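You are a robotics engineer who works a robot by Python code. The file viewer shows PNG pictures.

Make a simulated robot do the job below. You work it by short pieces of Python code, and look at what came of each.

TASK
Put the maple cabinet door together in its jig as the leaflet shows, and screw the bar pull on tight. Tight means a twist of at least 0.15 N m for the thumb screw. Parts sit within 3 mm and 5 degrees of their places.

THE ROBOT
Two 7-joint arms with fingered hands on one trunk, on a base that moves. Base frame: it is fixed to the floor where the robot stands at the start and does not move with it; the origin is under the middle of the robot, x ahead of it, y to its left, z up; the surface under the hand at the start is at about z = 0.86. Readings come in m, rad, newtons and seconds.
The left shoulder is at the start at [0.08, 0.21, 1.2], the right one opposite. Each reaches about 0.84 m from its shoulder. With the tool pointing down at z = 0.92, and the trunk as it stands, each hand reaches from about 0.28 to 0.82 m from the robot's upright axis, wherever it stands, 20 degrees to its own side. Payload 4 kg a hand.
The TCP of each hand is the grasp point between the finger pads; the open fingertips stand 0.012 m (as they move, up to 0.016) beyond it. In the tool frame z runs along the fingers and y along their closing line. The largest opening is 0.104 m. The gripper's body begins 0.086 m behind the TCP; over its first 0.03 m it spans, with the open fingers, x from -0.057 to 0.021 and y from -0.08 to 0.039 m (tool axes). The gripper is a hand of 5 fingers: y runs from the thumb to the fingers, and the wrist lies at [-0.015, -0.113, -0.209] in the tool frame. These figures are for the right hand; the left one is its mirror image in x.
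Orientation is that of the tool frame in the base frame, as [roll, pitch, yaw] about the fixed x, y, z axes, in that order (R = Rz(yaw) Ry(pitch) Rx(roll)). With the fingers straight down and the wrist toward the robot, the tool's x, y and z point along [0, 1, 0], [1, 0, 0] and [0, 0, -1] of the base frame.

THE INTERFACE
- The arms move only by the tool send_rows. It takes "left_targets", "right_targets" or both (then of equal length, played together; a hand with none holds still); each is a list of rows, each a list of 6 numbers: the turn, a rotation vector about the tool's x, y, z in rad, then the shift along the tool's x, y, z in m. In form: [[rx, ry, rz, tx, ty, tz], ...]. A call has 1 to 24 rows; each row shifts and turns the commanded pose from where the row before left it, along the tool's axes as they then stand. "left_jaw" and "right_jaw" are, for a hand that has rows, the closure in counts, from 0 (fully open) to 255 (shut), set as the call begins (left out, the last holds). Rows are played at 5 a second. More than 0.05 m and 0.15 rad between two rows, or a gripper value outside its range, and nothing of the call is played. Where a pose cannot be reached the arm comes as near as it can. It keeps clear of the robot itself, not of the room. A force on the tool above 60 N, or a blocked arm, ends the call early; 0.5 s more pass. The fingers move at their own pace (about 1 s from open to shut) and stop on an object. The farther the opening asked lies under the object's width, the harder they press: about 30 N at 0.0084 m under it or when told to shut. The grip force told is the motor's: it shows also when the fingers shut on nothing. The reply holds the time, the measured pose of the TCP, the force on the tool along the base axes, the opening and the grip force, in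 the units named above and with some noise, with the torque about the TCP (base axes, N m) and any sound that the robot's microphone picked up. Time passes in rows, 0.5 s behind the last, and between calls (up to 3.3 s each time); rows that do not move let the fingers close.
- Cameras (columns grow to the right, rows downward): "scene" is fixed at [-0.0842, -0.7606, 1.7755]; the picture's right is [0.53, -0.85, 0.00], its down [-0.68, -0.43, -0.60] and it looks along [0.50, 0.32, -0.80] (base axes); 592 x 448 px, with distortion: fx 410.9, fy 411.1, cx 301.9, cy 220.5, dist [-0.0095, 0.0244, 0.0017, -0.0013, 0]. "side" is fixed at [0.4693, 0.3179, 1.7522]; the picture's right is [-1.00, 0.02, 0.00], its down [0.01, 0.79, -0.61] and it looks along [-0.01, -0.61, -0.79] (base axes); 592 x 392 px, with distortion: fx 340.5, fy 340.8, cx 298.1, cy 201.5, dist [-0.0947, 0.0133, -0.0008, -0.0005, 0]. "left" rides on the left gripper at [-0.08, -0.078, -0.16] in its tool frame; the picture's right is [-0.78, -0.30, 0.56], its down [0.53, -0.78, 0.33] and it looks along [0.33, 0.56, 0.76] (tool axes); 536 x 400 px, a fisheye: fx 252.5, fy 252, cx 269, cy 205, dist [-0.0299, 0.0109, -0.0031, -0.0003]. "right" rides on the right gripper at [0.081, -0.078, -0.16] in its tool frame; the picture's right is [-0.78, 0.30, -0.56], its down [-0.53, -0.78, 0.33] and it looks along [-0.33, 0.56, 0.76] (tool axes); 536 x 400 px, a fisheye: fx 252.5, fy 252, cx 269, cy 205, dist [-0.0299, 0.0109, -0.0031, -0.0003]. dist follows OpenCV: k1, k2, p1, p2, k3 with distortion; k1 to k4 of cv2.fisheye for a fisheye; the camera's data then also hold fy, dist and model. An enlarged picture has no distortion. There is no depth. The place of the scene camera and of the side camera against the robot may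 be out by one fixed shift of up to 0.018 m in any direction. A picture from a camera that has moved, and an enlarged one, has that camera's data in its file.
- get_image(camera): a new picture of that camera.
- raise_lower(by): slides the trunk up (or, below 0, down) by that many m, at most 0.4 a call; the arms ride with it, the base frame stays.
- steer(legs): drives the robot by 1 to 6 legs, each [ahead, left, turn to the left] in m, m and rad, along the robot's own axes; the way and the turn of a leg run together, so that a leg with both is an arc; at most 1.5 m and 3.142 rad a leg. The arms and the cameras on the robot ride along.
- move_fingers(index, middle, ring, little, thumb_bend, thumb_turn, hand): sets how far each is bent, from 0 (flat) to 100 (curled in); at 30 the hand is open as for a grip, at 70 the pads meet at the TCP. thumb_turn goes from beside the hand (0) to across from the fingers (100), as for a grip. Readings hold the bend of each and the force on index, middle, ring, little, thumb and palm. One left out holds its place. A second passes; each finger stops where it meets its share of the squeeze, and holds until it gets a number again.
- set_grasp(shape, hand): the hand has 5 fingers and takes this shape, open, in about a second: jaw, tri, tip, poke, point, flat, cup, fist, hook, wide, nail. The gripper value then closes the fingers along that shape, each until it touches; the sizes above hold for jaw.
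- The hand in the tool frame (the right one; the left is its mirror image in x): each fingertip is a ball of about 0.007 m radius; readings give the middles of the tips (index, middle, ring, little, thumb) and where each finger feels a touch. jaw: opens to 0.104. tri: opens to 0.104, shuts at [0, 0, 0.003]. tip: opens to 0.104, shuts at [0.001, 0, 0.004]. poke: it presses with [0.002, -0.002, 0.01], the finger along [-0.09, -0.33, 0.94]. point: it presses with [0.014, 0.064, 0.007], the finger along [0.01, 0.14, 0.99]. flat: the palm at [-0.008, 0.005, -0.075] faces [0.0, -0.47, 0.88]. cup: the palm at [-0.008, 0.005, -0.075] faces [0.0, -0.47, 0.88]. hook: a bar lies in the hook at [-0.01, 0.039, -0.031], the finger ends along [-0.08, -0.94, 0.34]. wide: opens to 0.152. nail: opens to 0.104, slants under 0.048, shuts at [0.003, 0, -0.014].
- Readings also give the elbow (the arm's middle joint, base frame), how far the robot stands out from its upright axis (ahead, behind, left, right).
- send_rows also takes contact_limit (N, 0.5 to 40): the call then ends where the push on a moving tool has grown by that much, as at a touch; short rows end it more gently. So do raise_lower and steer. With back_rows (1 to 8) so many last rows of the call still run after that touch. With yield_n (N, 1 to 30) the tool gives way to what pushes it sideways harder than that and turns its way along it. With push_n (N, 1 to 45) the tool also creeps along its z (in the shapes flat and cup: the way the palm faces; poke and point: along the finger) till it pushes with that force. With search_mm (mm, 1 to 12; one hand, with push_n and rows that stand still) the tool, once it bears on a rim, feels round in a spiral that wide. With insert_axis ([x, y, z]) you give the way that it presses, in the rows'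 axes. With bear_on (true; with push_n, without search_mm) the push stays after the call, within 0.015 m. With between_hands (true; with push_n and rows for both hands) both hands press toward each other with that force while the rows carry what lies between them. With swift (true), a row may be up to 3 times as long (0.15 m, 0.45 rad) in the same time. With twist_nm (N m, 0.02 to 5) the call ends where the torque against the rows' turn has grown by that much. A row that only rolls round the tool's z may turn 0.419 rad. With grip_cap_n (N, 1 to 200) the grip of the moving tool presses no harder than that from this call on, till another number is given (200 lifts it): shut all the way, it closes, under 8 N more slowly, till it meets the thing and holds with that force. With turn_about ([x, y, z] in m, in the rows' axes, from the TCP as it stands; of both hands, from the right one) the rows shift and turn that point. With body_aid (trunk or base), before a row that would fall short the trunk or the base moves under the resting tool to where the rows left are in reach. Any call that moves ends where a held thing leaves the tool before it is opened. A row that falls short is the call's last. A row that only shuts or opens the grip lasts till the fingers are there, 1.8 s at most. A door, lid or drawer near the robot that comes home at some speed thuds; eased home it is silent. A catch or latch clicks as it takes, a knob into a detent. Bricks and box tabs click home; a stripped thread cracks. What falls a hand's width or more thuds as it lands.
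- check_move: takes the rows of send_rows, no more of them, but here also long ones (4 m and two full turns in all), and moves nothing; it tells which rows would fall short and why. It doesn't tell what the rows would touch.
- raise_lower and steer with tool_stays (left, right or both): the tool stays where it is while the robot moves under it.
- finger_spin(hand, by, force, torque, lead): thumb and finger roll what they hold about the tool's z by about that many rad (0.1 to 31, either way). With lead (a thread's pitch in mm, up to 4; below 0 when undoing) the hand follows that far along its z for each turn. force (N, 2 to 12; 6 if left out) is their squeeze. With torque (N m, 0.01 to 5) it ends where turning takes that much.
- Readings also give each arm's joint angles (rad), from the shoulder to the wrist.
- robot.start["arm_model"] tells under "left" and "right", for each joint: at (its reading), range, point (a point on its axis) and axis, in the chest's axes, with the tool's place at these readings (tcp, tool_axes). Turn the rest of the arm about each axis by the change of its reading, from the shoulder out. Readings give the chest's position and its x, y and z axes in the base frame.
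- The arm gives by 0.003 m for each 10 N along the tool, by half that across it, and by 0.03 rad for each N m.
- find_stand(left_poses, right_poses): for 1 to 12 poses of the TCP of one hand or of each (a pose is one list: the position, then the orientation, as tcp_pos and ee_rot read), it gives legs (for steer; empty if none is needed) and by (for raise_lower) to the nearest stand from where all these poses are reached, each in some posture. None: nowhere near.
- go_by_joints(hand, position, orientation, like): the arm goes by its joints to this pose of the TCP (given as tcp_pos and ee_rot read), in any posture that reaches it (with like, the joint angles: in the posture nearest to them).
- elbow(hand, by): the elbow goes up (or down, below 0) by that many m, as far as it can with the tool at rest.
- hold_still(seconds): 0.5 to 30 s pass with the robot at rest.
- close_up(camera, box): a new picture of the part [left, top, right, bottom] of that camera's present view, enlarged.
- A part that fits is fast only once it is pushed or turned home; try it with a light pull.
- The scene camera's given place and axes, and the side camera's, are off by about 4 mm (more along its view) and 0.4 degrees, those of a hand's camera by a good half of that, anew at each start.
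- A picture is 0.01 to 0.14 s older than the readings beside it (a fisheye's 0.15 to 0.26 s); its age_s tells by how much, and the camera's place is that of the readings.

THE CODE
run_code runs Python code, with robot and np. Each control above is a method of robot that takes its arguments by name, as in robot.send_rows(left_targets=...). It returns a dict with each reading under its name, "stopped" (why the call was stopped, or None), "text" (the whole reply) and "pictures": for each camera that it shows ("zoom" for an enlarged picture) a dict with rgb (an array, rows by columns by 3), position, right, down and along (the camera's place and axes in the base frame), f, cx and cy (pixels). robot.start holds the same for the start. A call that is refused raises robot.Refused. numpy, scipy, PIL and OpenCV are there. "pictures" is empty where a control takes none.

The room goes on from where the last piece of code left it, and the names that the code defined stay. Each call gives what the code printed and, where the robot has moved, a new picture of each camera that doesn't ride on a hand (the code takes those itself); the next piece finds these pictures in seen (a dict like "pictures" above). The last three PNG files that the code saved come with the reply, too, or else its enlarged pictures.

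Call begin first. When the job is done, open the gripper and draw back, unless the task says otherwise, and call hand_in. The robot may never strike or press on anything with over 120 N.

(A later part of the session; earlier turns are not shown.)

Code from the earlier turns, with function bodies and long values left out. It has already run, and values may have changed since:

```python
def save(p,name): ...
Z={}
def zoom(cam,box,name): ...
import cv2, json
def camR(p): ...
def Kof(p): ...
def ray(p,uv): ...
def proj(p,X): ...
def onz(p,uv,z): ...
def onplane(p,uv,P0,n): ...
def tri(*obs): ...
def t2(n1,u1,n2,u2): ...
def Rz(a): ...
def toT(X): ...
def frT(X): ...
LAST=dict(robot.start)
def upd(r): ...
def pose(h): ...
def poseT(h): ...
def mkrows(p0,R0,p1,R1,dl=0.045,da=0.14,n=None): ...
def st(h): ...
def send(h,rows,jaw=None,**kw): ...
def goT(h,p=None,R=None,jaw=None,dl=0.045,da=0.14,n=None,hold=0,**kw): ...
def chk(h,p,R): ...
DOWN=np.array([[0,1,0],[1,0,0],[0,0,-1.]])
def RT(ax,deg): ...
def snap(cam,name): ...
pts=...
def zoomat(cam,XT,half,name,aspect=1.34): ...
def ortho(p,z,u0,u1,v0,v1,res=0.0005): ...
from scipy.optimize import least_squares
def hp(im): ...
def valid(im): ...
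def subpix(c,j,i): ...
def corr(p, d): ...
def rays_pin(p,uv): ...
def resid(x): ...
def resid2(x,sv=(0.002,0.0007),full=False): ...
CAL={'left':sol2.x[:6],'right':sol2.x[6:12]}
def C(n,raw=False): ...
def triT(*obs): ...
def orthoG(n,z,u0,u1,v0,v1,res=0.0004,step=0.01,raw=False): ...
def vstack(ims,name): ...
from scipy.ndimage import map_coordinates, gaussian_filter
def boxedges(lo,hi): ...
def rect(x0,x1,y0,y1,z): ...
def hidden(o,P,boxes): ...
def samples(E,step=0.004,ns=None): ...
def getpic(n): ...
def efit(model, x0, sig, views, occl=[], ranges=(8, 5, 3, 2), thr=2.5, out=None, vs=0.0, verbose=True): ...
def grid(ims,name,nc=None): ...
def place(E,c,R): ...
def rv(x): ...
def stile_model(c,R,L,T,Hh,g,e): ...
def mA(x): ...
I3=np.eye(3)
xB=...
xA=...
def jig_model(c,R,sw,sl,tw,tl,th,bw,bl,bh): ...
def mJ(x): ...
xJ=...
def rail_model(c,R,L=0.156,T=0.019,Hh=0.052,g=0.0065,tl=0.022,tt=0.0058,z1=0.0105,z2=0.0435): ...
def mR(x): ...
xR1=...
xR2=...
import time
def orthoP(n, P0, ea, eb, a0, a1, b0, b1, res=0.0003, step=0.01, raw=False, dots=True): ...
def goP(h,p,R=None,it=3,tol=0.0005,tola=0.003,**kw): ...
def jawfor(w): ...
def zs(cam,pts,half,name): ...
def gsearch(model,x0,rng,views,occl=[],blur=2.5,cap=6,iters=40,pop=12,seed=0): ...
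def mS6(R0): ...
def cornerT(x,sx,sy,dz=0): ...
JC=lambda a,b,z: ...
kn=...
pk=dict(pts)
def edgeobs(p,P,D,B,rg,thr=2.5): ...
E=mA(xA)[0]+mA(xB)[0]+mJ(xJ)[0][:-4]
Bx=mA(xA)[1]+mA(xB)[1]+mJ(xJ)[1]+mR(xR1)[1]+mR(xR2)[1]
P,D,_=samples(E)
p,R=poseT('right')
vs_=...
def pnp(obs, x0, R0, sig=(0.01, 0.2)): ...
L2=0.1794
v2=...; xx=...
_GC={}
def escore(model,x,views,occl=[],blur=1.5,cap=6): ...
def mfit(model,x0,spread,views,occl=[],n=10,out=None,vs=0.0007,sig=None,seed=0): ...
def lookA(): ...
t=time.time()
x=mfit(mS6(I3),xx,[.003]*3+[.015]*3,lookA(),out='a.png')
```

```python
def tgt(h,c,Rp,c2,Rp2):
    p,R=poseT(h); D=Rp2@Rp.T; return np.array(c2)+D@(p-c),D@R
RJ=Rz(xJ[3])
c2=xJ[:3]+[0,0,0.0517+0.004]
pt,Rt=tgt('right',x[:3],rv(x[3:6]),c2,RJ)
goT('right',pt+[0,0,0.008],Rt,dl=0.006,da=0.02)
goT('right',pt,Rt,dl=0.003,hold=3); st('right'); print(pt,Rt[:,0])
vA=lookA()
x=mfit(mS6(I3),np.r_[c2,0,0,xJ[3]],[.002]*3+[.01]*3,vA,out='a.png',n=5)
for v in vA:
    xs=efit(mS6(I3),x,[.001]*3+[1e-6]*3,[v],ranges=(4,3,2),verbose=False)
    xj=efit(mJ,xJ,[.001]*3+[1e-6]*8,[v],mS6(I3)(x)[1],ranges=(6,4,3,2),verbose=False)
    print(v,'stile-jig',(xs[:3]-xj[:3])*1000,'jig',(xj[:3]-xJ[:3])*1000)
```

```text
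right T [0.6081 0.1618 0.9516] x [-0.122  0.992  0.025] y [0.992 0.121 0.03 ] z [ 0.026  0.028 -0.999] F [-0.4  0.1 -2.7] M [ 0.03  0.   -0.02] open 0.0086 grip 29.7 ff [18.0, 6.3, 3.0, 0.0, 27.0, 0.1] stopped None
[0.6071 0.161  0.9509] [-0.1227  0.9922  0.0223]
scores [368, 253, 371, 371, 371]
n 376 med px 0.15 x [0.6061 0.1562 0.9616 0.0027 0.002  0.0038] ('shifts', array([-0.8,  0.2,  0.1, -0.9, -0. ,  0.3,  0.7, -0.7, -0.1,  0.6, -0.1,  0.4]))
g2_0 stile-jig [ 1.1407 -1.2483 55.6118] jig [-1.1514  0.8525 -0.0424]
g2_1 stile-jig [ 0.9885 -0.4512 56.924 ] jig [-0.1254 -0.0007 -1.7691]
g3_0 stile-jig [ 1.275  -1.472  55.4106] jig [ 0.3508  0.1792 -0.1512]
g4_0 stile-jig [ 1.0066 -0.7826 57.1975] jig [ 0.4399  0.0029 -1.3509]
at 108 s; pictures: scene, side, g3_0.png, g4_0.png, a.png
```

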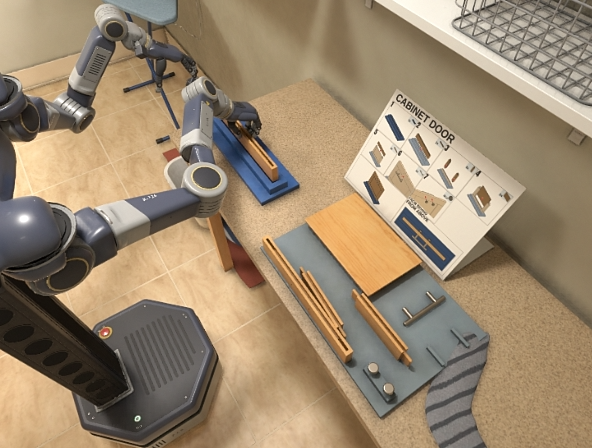

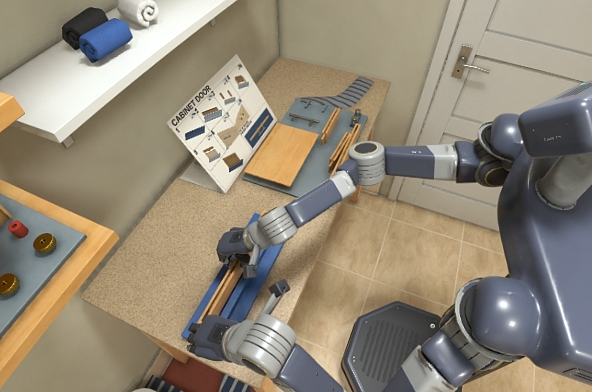

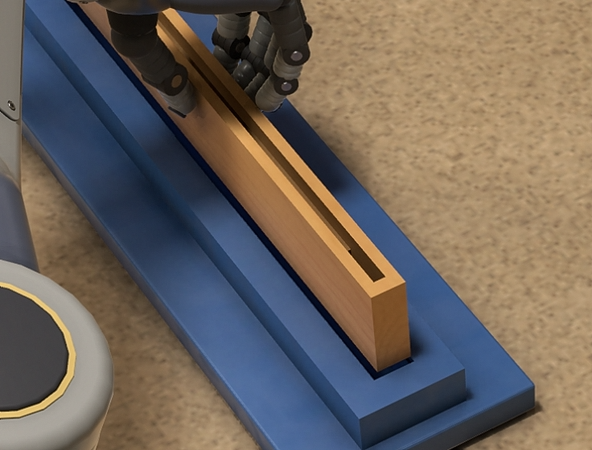

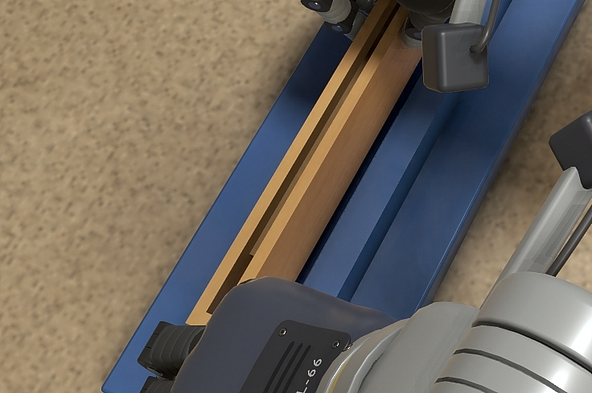

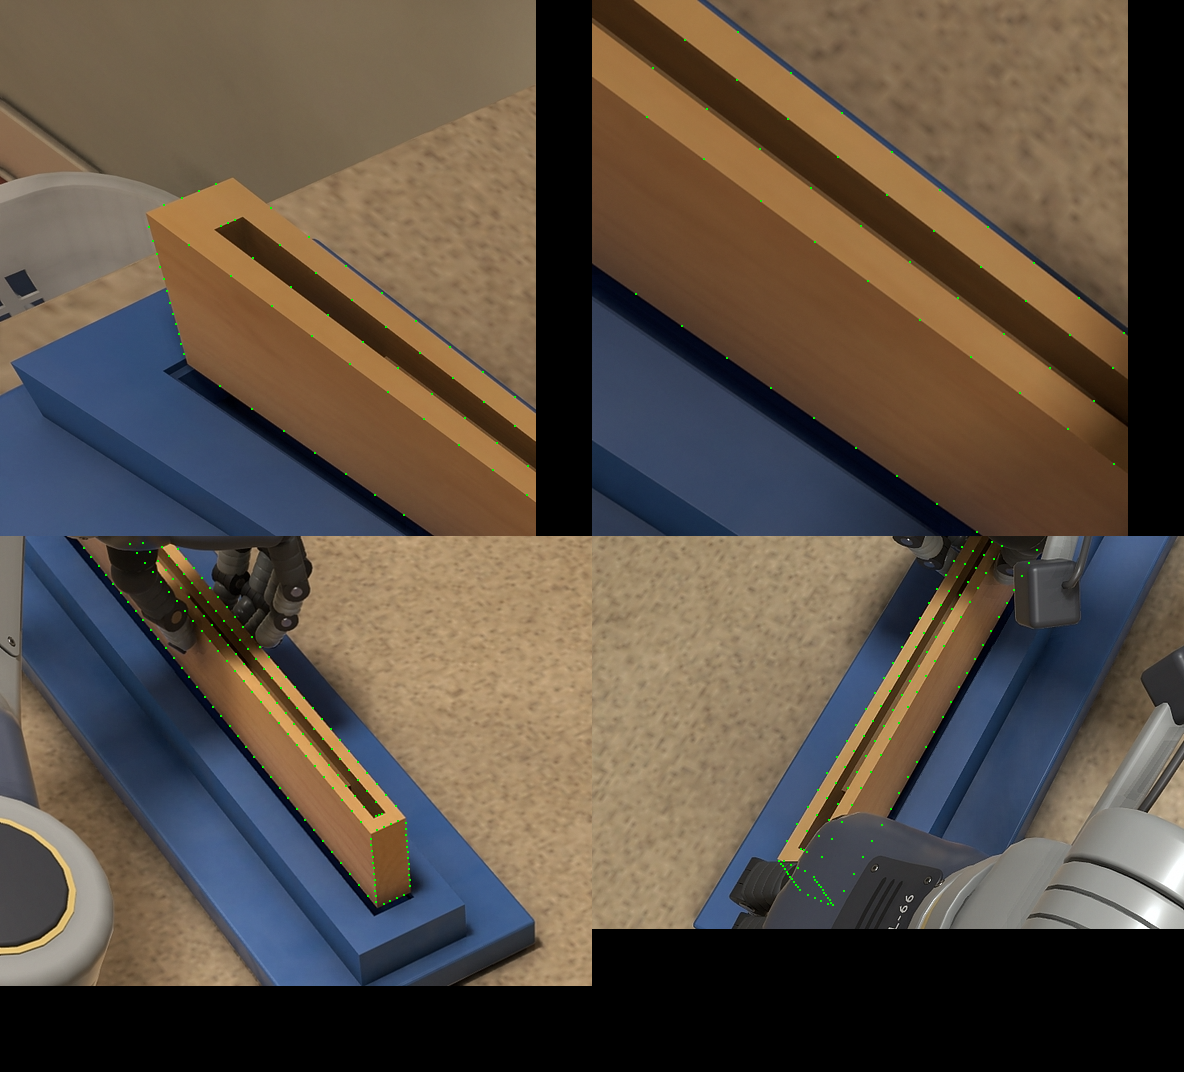

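```python
def nudge(h,d,dl=0.003,rot=None,hold=0,jaw=None,**kw):
    p,R=poseT(h); R1=R if rot is None else rv(np.array(rot,float))@R
    return send(h,mkrows(p,R,p+np.array(d,float),R1,dl=dl,da=0.03)+[[0.]*6]*hold,jaw,**kw)
nudge('right',[-0.0011,0.0012,0],rot=[0,0,0.002]); st('right')
for i in range(4):
    nudge('right',[0,0,-0.006],dl=0.0015,contact_limit=5); st('right')
    if LAST['stopped']: break
print(LAST['text'][-600:])
vA=lookA(); grid(vA,'a.png')
```

```text
right T [0.6069 0.1614 0.9515] x [-0.123  0.992  0.025] y [0.992 0.122 0.029] z [ 0.025  0.028 -0.999] F [ 0.6  0.2 -2.5] M [ 0.    0.01 -0.02] open 0.0088 grip 29.7 ff [17.8, 6.2, 2.3, 0.0, 26.4, 0.0] stopped None
right T [0.6066 0.1636 0.9445] x [-0.123  0.992  0.025] y [0.992 0.122 0.029] z [ 0.025  0.028 -0.999] F [ 1.2 -0.1 -2.1] M [ 0.01 -0.    0.  ] open 0.0088 grip 30.1 ff [17.8, 6.2, 2.4, 0.0, 26.4, 0.0] stopped None
right T [0.6077 0.1623 0.9406] x [-0.123  0.992  0.025] y [0.992 0.122 0.029] z [ 0.025  0.028 -0.999] F [-0.9 -1.3 -1.4] M [0.04 0.02 0.02] open 0.0088 grip 30.1 ff [17.9, 6.0, 2.1, 0.1, 26.9, 0.0] stopped None
right T [0.6071 0.162  0.9358] x [-0.121  0.992  0.025] y [0.992 0.12  0.033] z [ 0.029  0.029 -0.999] F [-1.4 -4.4  0.9] M [0.03 0.05 0.  ] open 0.0089 grip 29.8 ff [18.5, 5.7, 1.9, 0.0, 27.8, 0.0] stopped None
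STOP stopped in row 4 (right hand): the force on the tool changed by as much as was asked; the commanded pose now lies on the row's line, as far along as the tool got
right T [0.6074 0.1619 0.9359] x [-0.122  0.992  0.026] y [0.992 0.121 0.031] z [ 0.027  0.03  -0.999] F [-1.3 -2.5 -1.6] M [ 0.06  0.03 -0.02] open 0.0089 grip 30.1 ff [18.8, 6.0, 2.1, 0.1, 28.2, 0.1] stopped stopped in row 4 (right hand): the force on the tool changed by as much as was asked; the commanded pose now lies on the row's line, as far along as the tool got
]
right_joint angles: [-0.283, 1.323, -1.3, 0.838, 0.639, -1.208, 1.068]
right_elbow: [0.2747, -0.2848, 1.1234]
right joints allow a turn about the tool's z of: [0.698, -1.396]
trunk travel left (down, up): [-0.581, 0.259]
robot x, y, heading: [-0.0014, 0.0004, -0.428]
stands out: [0.659, 0.27, 0.49, 0.289]
chest position: [0.0041, -0.001, 1.2057]
chest axes: [[0.9116, -0.411, -0.0026], [0.411, 0.9116, -0.001], [0.0028, -0.0002, 1.0]]
stopped in row 4 (right hand): the force on the tool changed by as much as was asked; the commanded pose now lies on the row's line, as far along as the tool got
at 114 s; pictures: scene, side, g3_0.png, g4_0.png, a.png
```

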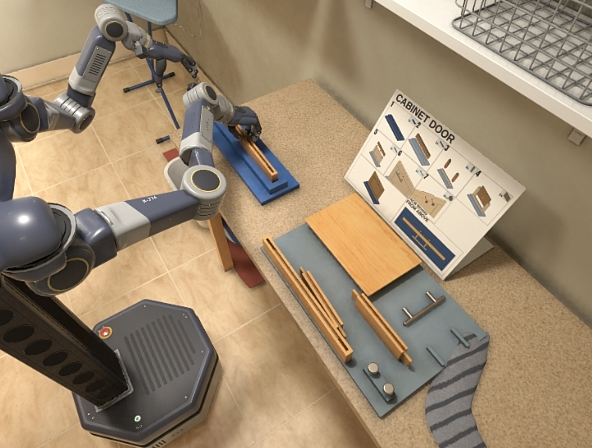

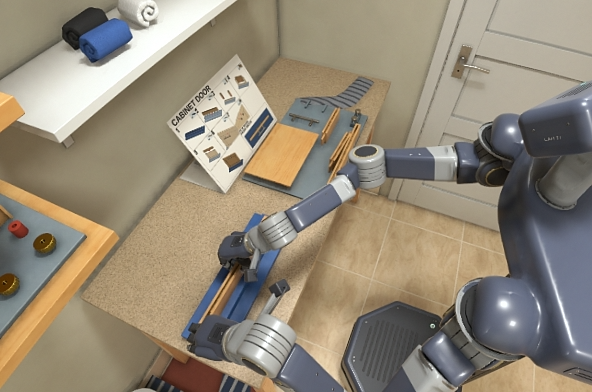

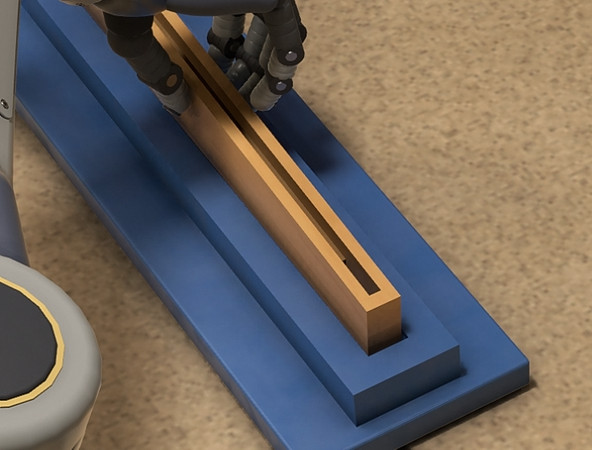

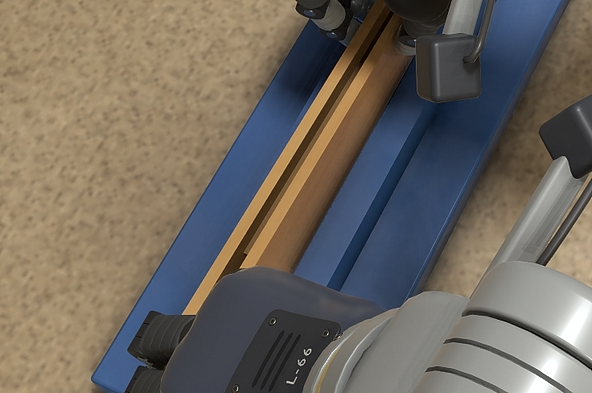

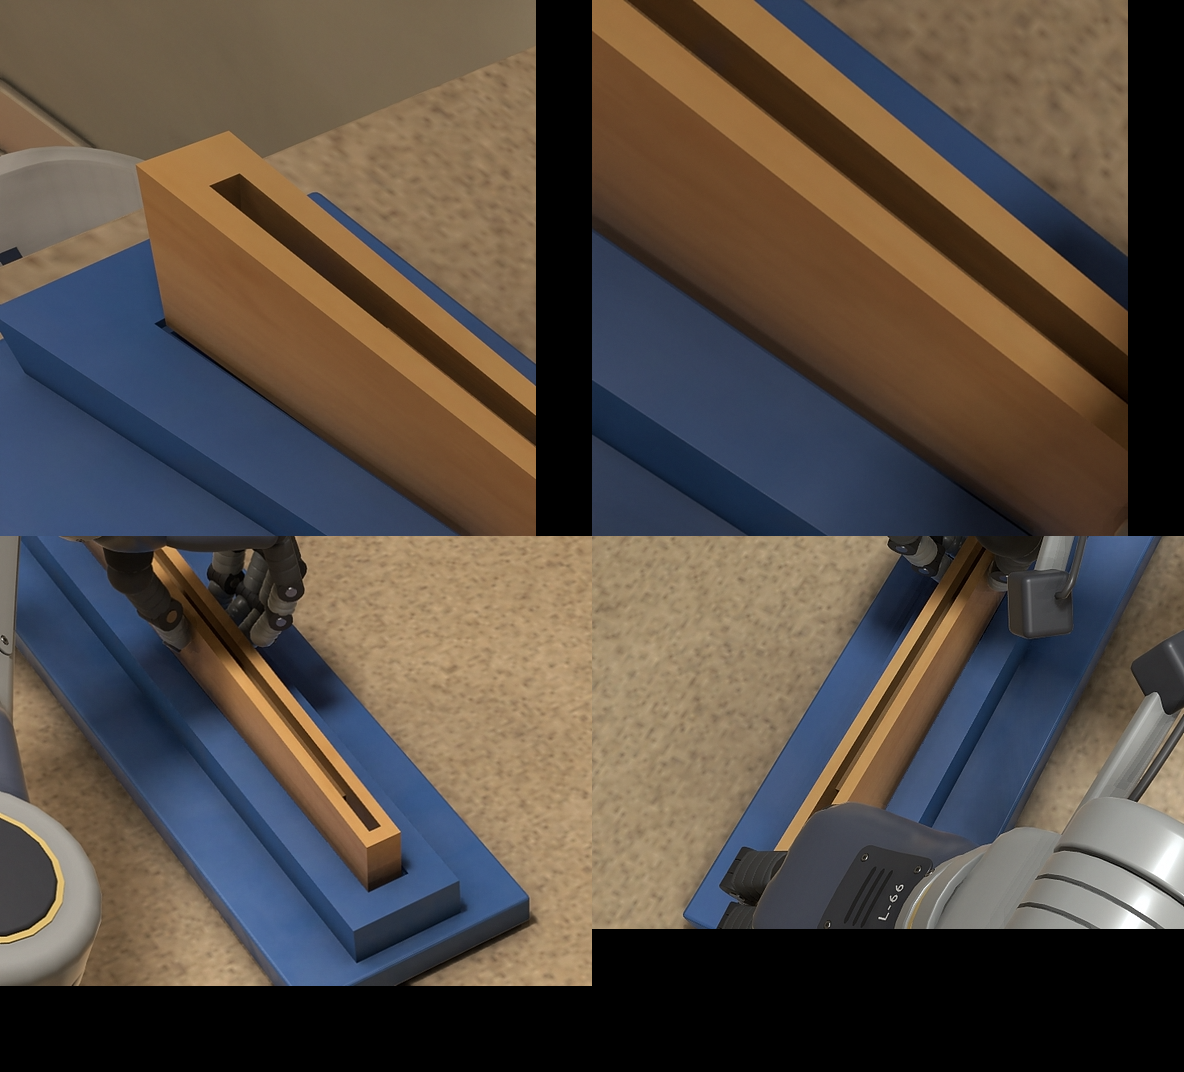

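```python
x=mfit(mS6(I3),np.r_[0.6051,0.156,0.946,0.05,0,xJ[3]],[.002]*3+[.01]*3,vA,mJ(xJ)[1],n=5,out='b.png')
for v in vA:
    xs=efit(mS6(I3),x,[.001]*3+[1e-6]*3,[v],mJ(xJ)[1],ranges=(4,3,2),verbose=False)
    xj=efit(mJ,xJ,[.001]*3+[1e-6]*8,[v],mS6(I3)(x)[1],ranges=(6,4,3,2),verbose=False)
    print(v,'stile-jig',(xs[:3]-xj[:3])*1000,'jig',(xj[:3]-xJ[:3])*1000)
zoomat('right',[0.603,0.337,0.906],16,'e0',1.0); zoomat('scene',[0.606,-0.022,0.91],16,'e1',1.3); grid(['e0','e1'],'a.png')
```

```text
scores [274, 204, 274, 274, 274]
n 285 med px 0.02 x [0.6062 0.1572 0.9454 0.0617 0.0104 0.0065] ('shifts', array([ 0.1,  0.6,  0.1,  0.1, -0. ,  0.2, -0. , -0.4, -0.4, -0.1, -0.1, -0.1]))
g2_0 stile-jig [ 0.6566 -0.7881 38.9095] jig [0.59   2.0068 0.2551]
g2_1 stile-jig [ 0.6151  0.5717 39.1869] jig [0.5628 0.0032 0.0978]
g3_0 stile-jig [ 0.4888 -0.646  39.4589] jig [ 0.5765  0.8538 -0.8387]
g4_0 stile-jig [ 0.5001  0.832  40.7472] jig [ 0.4422 -0.2675 -1.7579]
at 114 s; pictures: e0.png, e1.png, a.png
```

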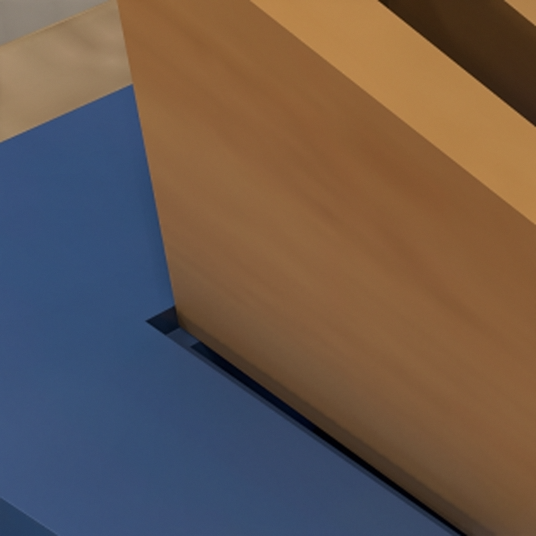

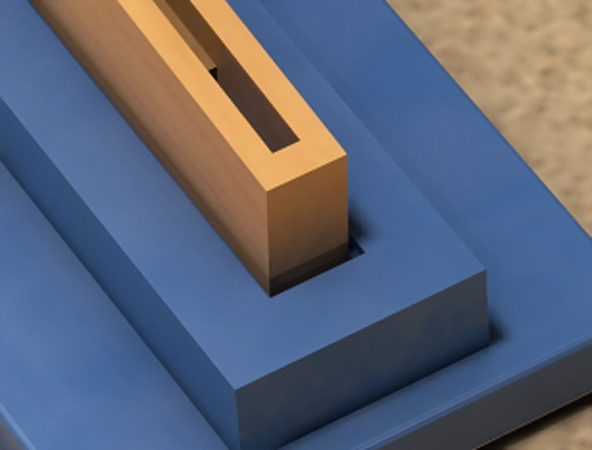

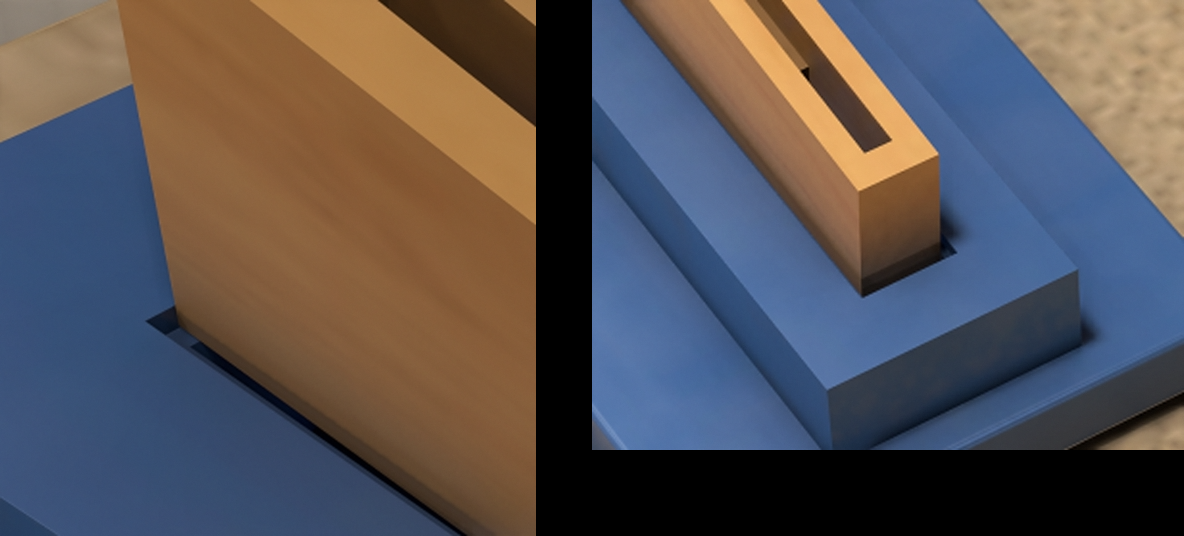

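```python
def turn_about(h,P,rot,extra=(0,0,0),n=6,**kw):
    p,R=poseT(h); D=rv(np.array(rot,float)); p1=np.array(P)+D@(p-np.array(P))+np.array(extra)
    return send(h,mkrows(p,R,p1,D@R,n=n),**kw)
def F(h,s=1.0):
    upd(robot.hold_still(seconds=s)); return toT(LAST[h+'_ft_force']),toT(LAST[h+'_torque'])
turn_about('right',[0.605,0.338,0.904],[-0.048,0,0],extra=[-0.0005,-0.0012,0.0005]); st('right'); print(F('right'))
vA=lookA()
x=mfit(mS6(I3),np.r_[0.6056,0.157,0.954,0.014,0.01,xJ[3]],[.002]*3+[.01]*3,vA,mJ(xJ)[1],n=3)
zoomat('right',[0.603,0.337,0.906],16,'e0',1.0); zoomat('scene',[0.606,-0.022,0.91],16,'e1',1.3); grid(['e0','e1'],'a.png')
```

```text
right T [0.6068 0.163  0.9442] x [-0.129  0.992 -0.017] y [0.991 0.129 0.021] z [ 0.023 -0.014 -1.   ] F [ 1.  -0.9 -1.8] M [ 0.05 -0.03 -0.08] open 0.0089 grip 29.5 ff [19.5, 6.0, 1.9, 0.0, 27.2, 0.0] stopped None
(array([ 0.4873, -1.3163, -1.6   ]), array([ 0.0174, -0.0141, -0.06  ]))
scores [289, 219, 293]
n 300 med px 0.04 x [0.6057 0.161  0.952  0.0195 0.0005 0.0079] ('shifts', array([-0.6, -0.3, -0.2, -1. , -0. ,  0.5,  0.7, -0.2,  0.1,  0.6,  0.1,  0.2]))
at 117 s; pictures: scene, side, e0.png, e1.png, a.png
```

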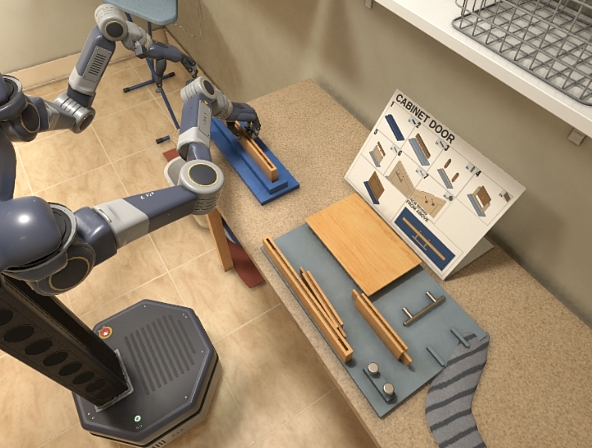

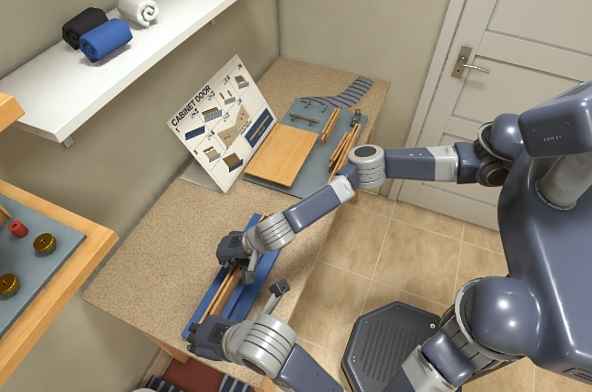

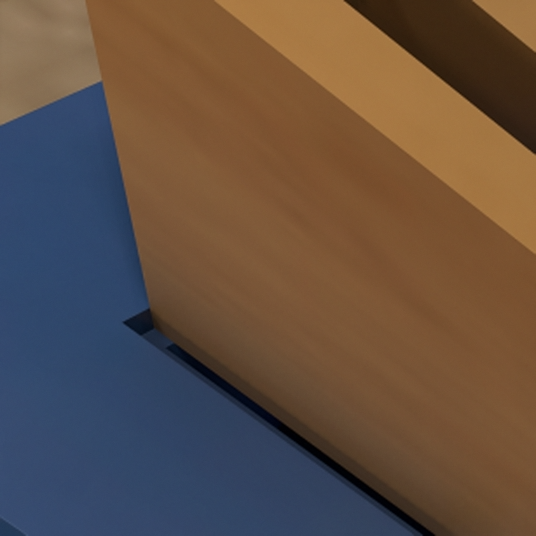

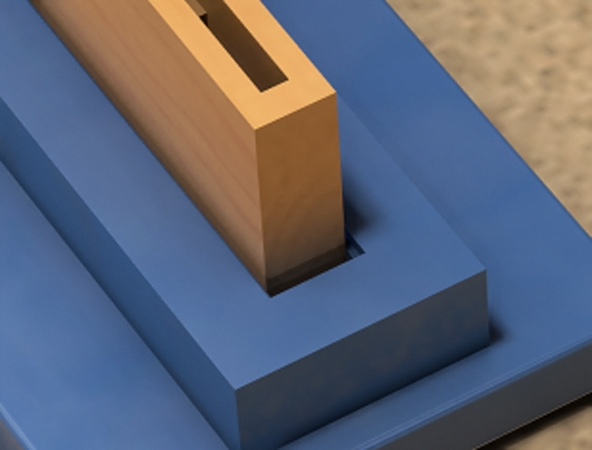

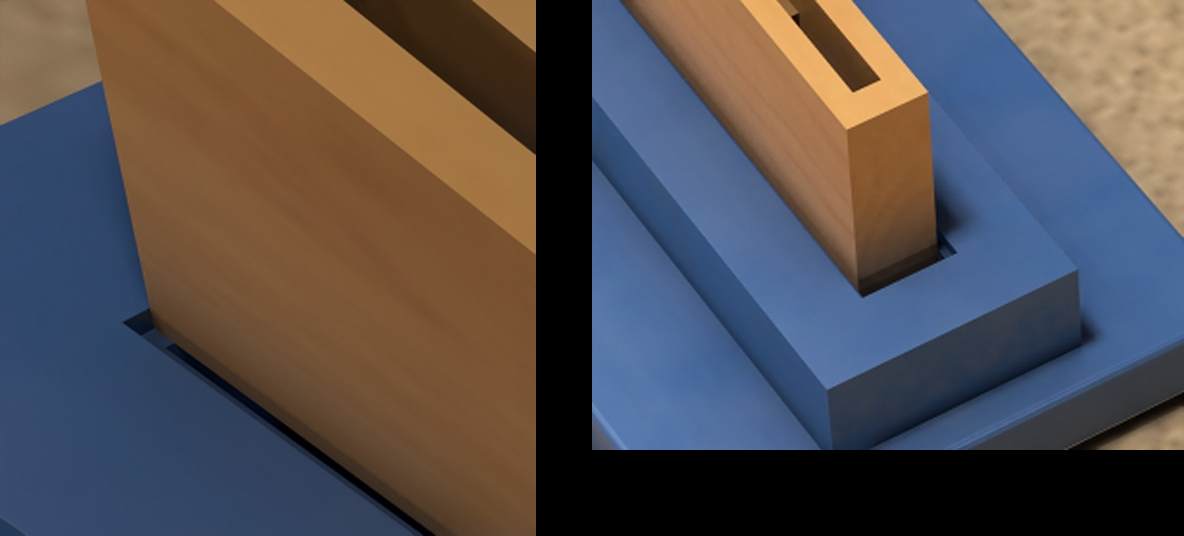

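```python
for i in range(5):
    nudge('right',[0,-0.001,0],dl=0.0005); f,m=F('right',0.6); print(poseT('right')[0],f.round(1),m.round(2))
    if f[1]>1.5: break
zoomat('right',[0.603,0.337,0.906],16,'e0',1.0); zoomat('scene',[0.606,-0.022,0.91],16,'e1',1.3); grid(['e0','e1'],'a.png')
```

```text
[0.6058 0.1637 0.9427] [ 0.   0.  -1.4] [ 0.02 -0.05 -0.01]
[0.6065 0.1616 0.9432] [-0.6  0.9 -2. ] [ 0.06  0.05 -0.02]
[0.6077 0.1614 0.9432] [-1.2 -0.8 -2.7] [0.01 0.   0.  ]
[0.6078 0.161  0.9435] [-0.2 -0.1 -3.5] [ 0.04  0.02 -0.01]
[0.6077 0.1589 0.9422] [-1.7  2.6 -2.5] [0.06 0.04 0.02]
at 124 s; pictures: scene, side, e0.png, e1.png, a.png
```

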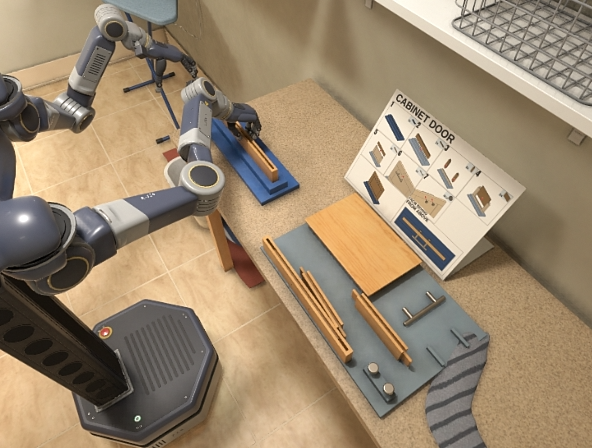

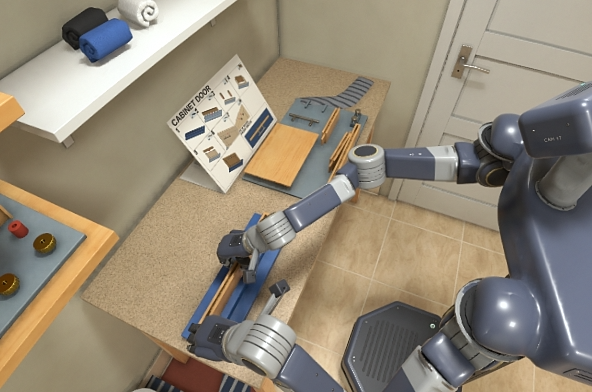

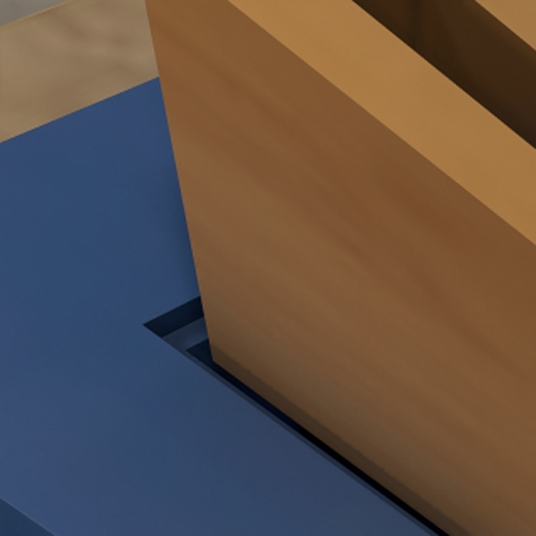

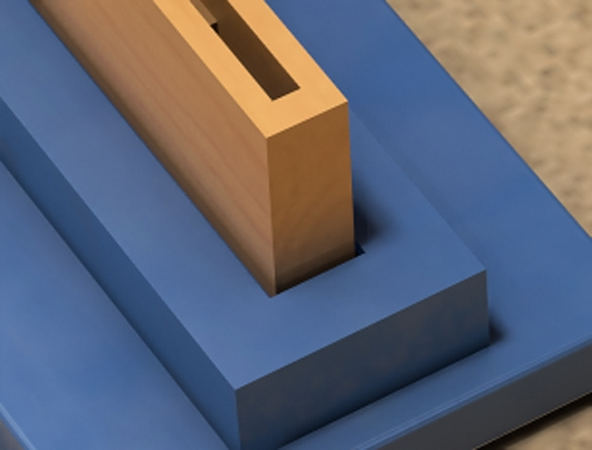

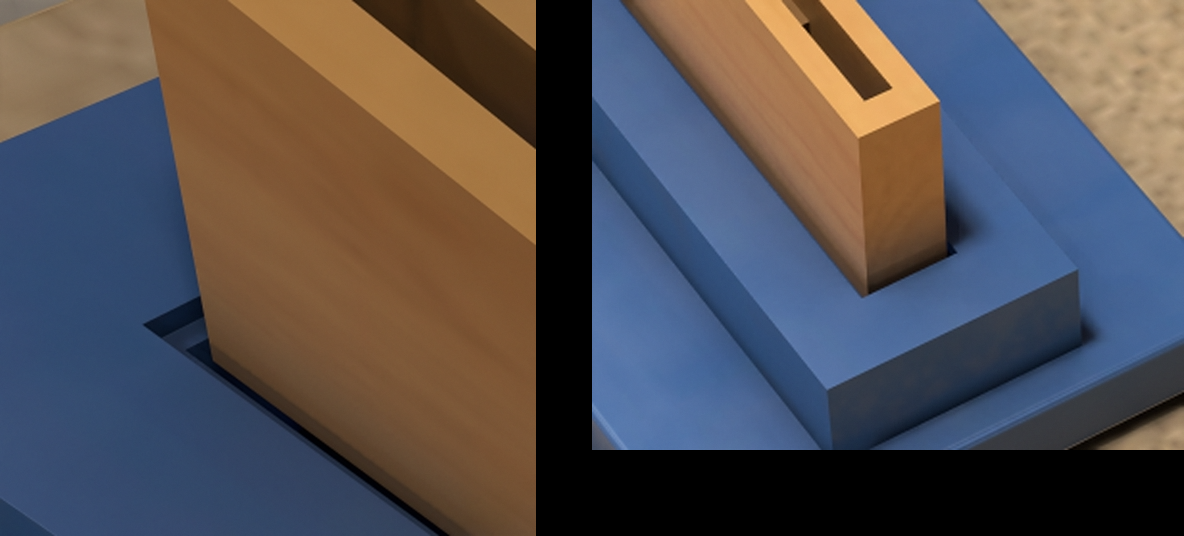

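```python
nudge('right',[-0.0004,0.0004,0],rot=[-0.008,0,0])
for i in range(5):
    nudge('right',[0,0,-0.005],dl=0.00125,contact_limit=8); st('right')
    if LAST['stopped']: break
print(F('right'))
vA=lookA()
x=mfit(mS6(I3),np.r_[0.6056,0.157,0.934,0.0,0.0,xJ[3]],[.002]*3+[.01]*3,vA,mJ(xJ)[1],n=4,out='a.png')
```

```text
right T [0.6069 0.1617 0.9383] x [-0.13   0.991 -0.021] y [0.991 0.13  0.025] z [ 0.027 -0.018 -0.999] F [ 0.   3.6 -1.8] M [ 0.04 -0.05  0.03] open 0.0078 grip 30.0 ff [17.6, 5.8, 3.6, 0.0, 27.2, 0.0] stopped None
right T [0.6064 0.1624 0.9333] x [-0.128  0.991 -0.026] y [0.992 0.128 0.019] z [ 0.022 -0.023 -0.999] F [-0.3  6.2 -0.8] M [-0.03 -0.01  0.06] open 0.0078 grip 30.1 ff [17.1, 6.0, 4.0, 0.1, 27.4, 0.0] stopped None
right T [0.6082 0.1626 0.9289] x [-0.128  0.991 -0.026] y [0.992 0.128 0.019] z [ 0.022 -0.023 -0.999] F [-2.   5.6 -0.2] M [ 0.01 -0.    0.05] open 0.0078 grip 29.4 ff [16.8, 5.9, 4.0, 0.1, 27.7, 0.0] stopped None
right T [0.6057 0.1613 0.9243] x [-0.126  0.992 -0.024] y [0.992 0.126 0.021] z [ 0.023 -0.021 -1.   ] F [-0.8  3.8  0.6] M [0.05 0.01 0.  ] open 0.0079 grip 30.3 ff [17.6, 5.7, 4.0, 0.1, 28.3, 0.0] stopped None
STOP stopped in row 5 (right hand): the force on the tool changed by as much as was asked; the commanded pose now lies on the row's line, as far along as the tool got
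right T [0.6067 0.1605 0.9249] x [-0.124  0.992 -0.024] y [0.992 0.124 0.021] z [ 0.023 -0.021 -1.   ] F [-2.6  1.2  0.2] M [ 0.03  0.05 -0.11] open 0.0078 grip 29.4 ff [19.1, 4.7, 3.3, 0.0, 29.6, 0.0] stopped stopped in row 5 (right hand): the force on the tool changed by as much as was asked; the commanded pose now lies on the row's line, as far along as the tool got
(array([-0.3962,  1.3576, -0.1   ]), array([ 0.0041, -0.0091, -0.23  ]))
scores [261, 199, 261, 261]
n 270 med px 0.03 x [0.6066 0.1574 0.9336 0.0079 0.0054 0.0079] ('shifts', array([ 0.4, -0.1, -0.2,  0. , -0. ,  0.1, -0.1,  0.2,  0.1, -0.2, -0. , -0.1]))
at 132 s; pictures: scene, side, g3_0.png, g4_0.png, a.png
```

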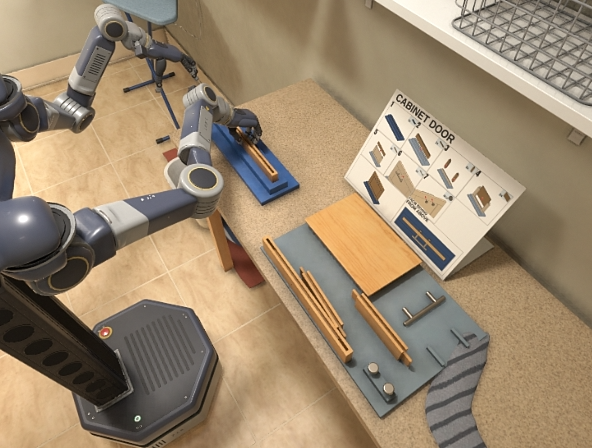

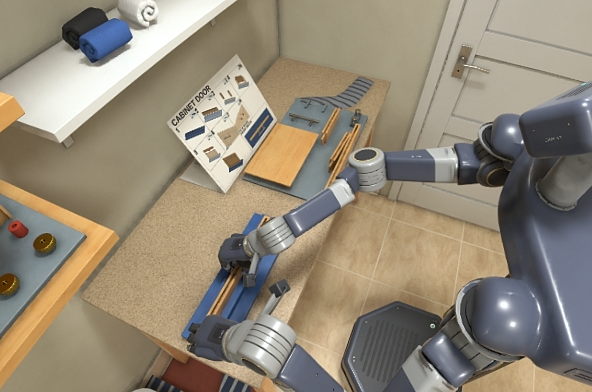

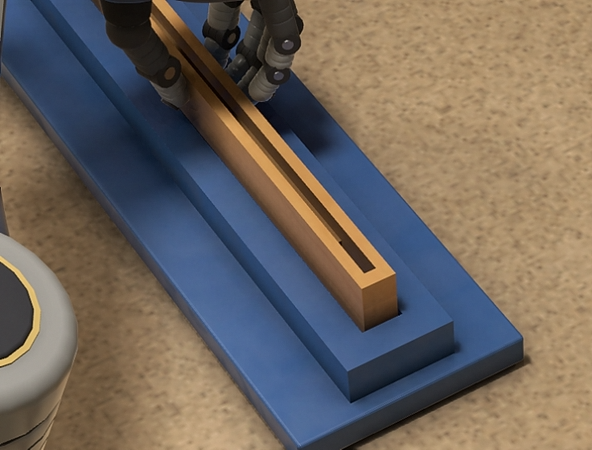

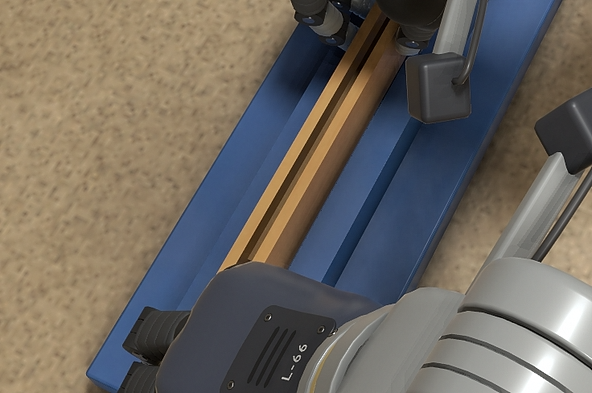

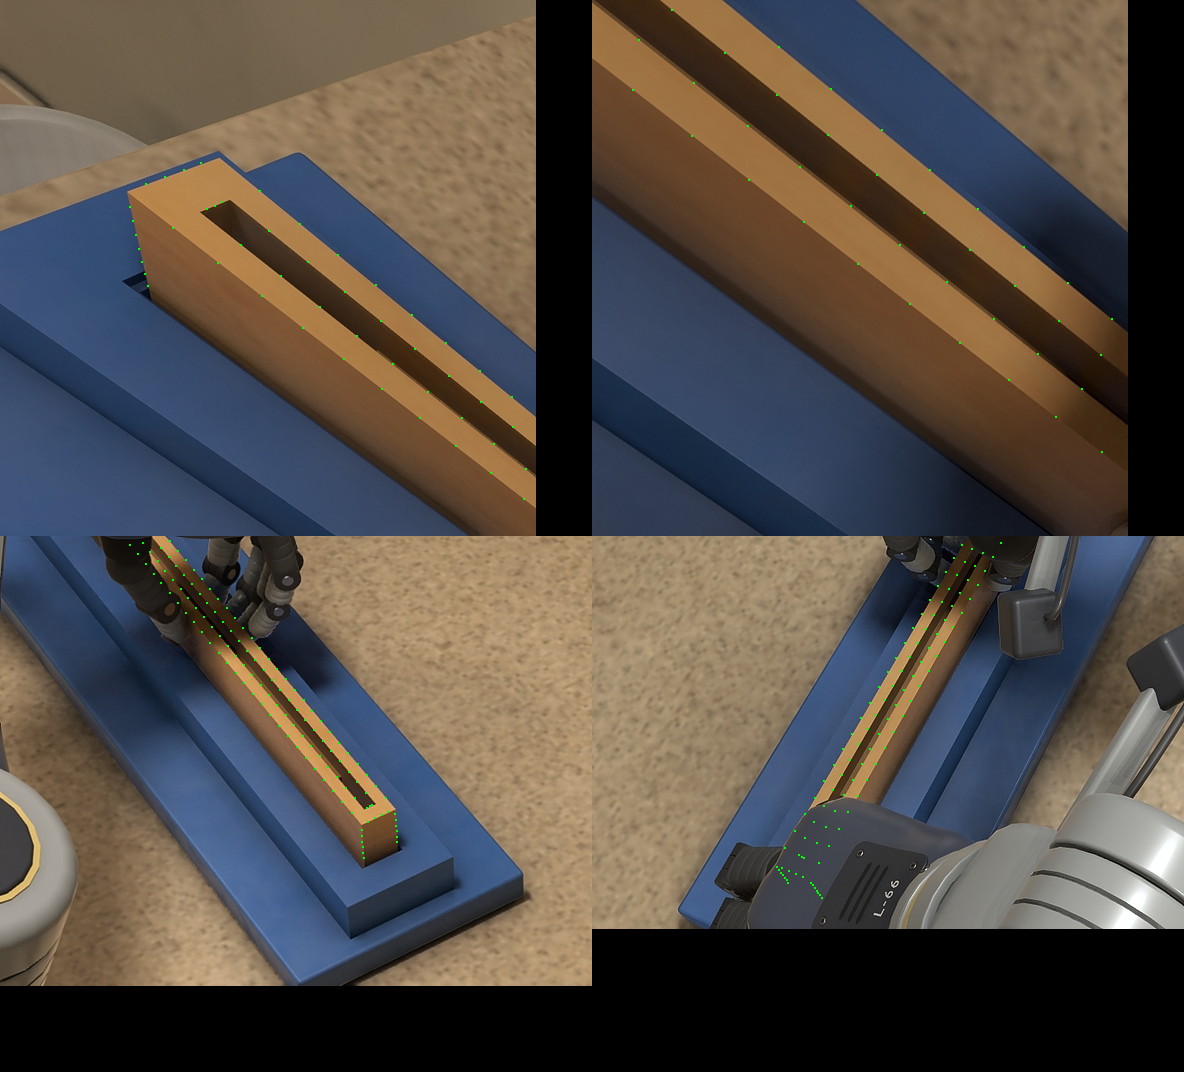

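```python
nudge('right',[0,0,-0.008],dl=0.001,rot=[-0.004,0,-0.0],contact_limit=18); st('right'); print([l for l in LAST['text'].split('\n') if 'sound' in l or 'hear' in l or 'click' in l])
print(F('right'))
for i in range(4):
    nudge('right',[0,0,0.0015],dl=0.0008); f,m=F('right',0.6); print(poseT('right')[0],f.round(1),m.round(2))
    if f[2]<-5: break
print(LAST.keys())
```

```text
right T [0.6066 0.1616 0.9235] x [-0.128  0.991 -0.035] y [0.991 0.129 0.032] z [ 0.036 -0.031 -0.999] F [-3.3 -0.1 10. ] M [-0.05  0.11 -0.06] open 0.0091 grip 30.7 ff [17.3, 6.0, 4.0, 0.1, 30.6, 0.0] stopped None
[]
(array([-3.6503, -0.6676, 10.5   ]), array([-0.0272,  0.1084, -0.05  ]))
[0.6066 0.1616 0.9236] [-3.1  0.3  9.6] [-0.02  0.08  0.02]
[0.6073 0.1608 0.9232] [-2.6  1.9  6.5] [ 0.04  0.12 -0.3 ]
[0.606  0.1609 0.9232] [-2.4  2.3  4.4] [-0.02  0.04 -0.16]
[0.606  0.1607 0.9234] [-1.6  2.5  1.6] [-0.01 -0.   -0.08]
dict_keys(['stopped', 'text', 'time', 'left_tcp_pos', 'left_ee_rot', 'left_ft_force', 'left_torque', 'left_opening', 'left_grasp_force', 'left_shape', 'left_bend', 'left_finger forces', 'left_fingertips', 'left_joint angles', 'left_elbow', 'right_tcp_pos', 'right_ee_rot', 'right_ft_force', 'right_torque', 'right_opening', 'right_grasp_force', 'right_shape', 'right_bend', 'right_finger forces', 'right_fingertips', 'right_joint angles', 'right_elbow', 'trunk travel left (down, up)', 'robot x, y, heading', 'stands out', 'chest position', 'chest axes', 'pictures', 'arm_model', 'left_mean force', 'right_mean force', "left joints allow a turn about the tool's z of", "right joints allow a turn about the tool's z of", 'right hand out of reach, approached as far as the arm can', 'right_touch', 'stopped in row 4 (right hand)', 'stopped in row 5 (right hand)'])
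at 141 s; pictures: scene, side
```

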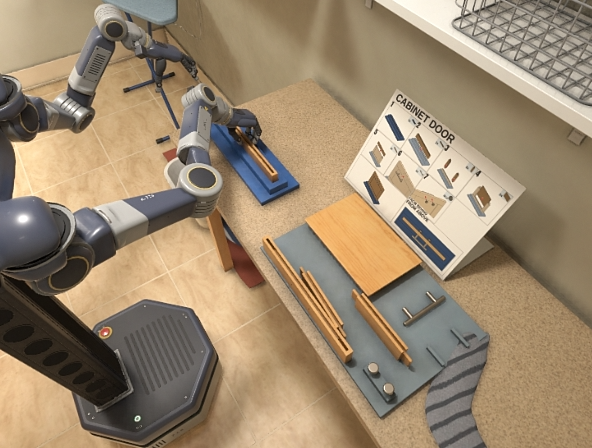

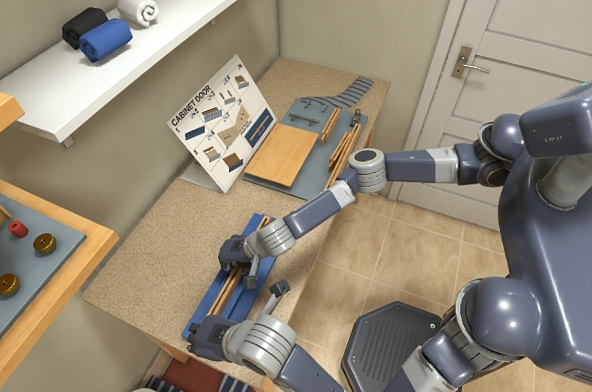

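```python
def news(r=None):
    r=r or LAST
    for l in r['text'].split('\n'):
        if not any(l.startswith(k) for k in('time','left_','right_','trunk','robot x','stands','chest','left joints','right joints')): print('  >>',l)
_send=send
def send(h,rows,jaw=None,**kw):
    r=None
    for i in range(0,len(rows),24):
        a={h+'_targets':rows[i:i+24]}
        if jaw is not None: a[h+'_jaw']=int(jaw)
        r=upd(robot.send_rows(**a,**kw)); news(r)
        if r['stopped']: break
    return r
def st(h):
    p,R=poseT(h)
    print(h[0].upper(),p,'y',R[:,1].round(3),'z',R[:,2].round(3),'F',toT(LAST[h+'_ft_force']).round(1),'M',toT(LAST[h+'_torque']).round(2),'op',LAST[h+'_opening'],'g',LAST[h+'_grasp_force'],LAST[h+'_finger forces'],'STOP' if LAST['stopped'] else '')
for i in range(4):
    nudge('right',[0,0,0.0015],dl=0.0008); f,m=F('right',0.6); print(poseT('right')[0],f.round(1),m.round(2))
    if f[2]<-5 or poseT('right')[0][2]>0.926: break
```

```text
[0.6058 0.1612 0.9235] [-1.3  3.  -0.1] [ 0.04  0.04 -0.01]
[0.606  0.1611 0.9236] [-2.8  3.  -1.2] [0.01 0.04 0.05]
[0.605  0.1601 0.9254] [-2.   2.5 -2.5] [ 0.02 -0.01 -0.07]
[0.6063 0.1599 0.9259] [-2.1  3.2 -2.1] [-0.   -0.01 -0.03]
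at 146 s; pictures: scene, side
```

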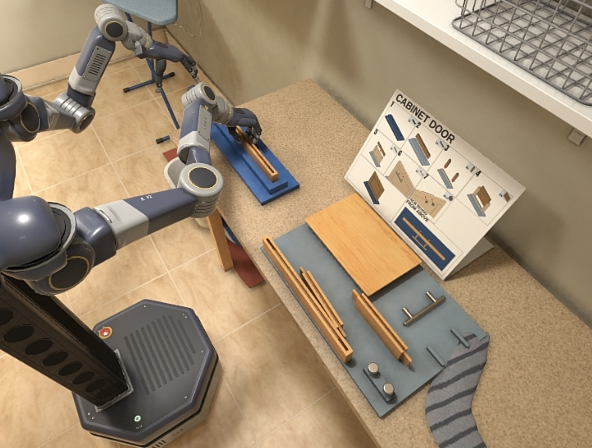

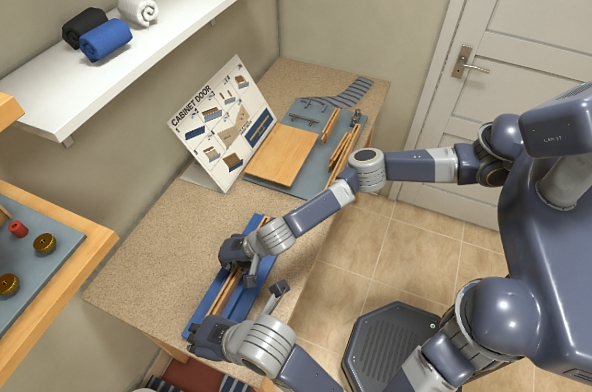

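```python
nudge('right',[-0.0005,0.001,-0.016],dl=0.001,contact_limit=22); st('right')
nudge('right',[0,0,0.010],dl=0.002); st('right')
send('right',[[0.]*6]*2,jaw=160); st('right')
nudge('right',[0,0,0.06],dl=0.015)
goT('right',[0.60,0.05,1.02],DOWN,hold=1)
vA=zs('right',[[0.605,0.31,0.92],[0.605,0.2,0.92],[0.605,0.02,0.92]],45,'g2')+zs('scene',[[0.605,0.0,0.92],[0.605,0.3,0.92]],38,'g3')+zs('side',[[0.605,0.28,0.92]],38,'g4')
x=mfit(mS6(I3),np.r_[0.6056,0.157,0.933,0.0,0.0,xJ[3]],[.002]*3+[.01]*3,vA,mJ(xJ)[1],n=3,out='a.png'); xAj=x
xj=efit(mJ,xJ,[.001]*3+[.003]+[1e-6]*7,vA,mS6(I3)(x)[1],ranges=(6,4,3,2),vs=0.0007)
```

```text
R [0.6074 0.1599 0.9222] y [0.992 0.125 0.032] z [ 0.036 -0.034 -0.999] F [-3.2 -3.  17.2] M [-0.05  0.11 -0.05] op 0.0095 g 29.6 [20.4, 6.9, 3.0, 0.1, 33.7, 0.0] 
R [0.6079 0.1585 0.9232] y [0.992 0.123 0.026] z [ 0.03  -0.037 -0.999] F [-2.3 -1.6  0.2] M [ 0.01  0.02 -0.08] op 0.0093 g 30.2 [18.5, 6.4, 2.7, 0.1, 30.2, 0.1] 
R [0.6079 0.1589 0.9231] y [0.992 0.123 0.024] z [ 0.028 -0.037 -0.999] F [-0.6  0.2 -0.1] M [-0.03 -0.01 -0.01] op 0.039 g 0.1 [0.0, 0.0, 0.0, 0.1, 0.0, 0.0] 
scores [393, 309, 400]
n 401 med px 0.08 x [0.6029 0.1523 0.94   0.0094 0.0161 0.0096] ('shifts', array([-0.6,  0.8,  0.1, -0.3,  0. , -1.2, -0.5, -0.4, -0.5,  0.4,  0.1,  0.2,  0.4,  0.1,  0.3,  0.7,  0. ,  0.2]))
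n 537 med px 0.24 x [0.6048 0.1584 0.9051 0.006  0.023  0.3603 0.0602 0.3989 0.0242 0.1287 0.4184] ('shifts', array([-1.1,  1.3,  0.7, -0.9, -0. , -0.2, -0.9,  0.4,  0.1,  1.2,  0. , -0.8,  0.6,  0.2,  0.3,  0.9, -1.1, -0.8]))
at 156 s; pictures: scene, side, g3_1.png, g4_0.png, a.png
```

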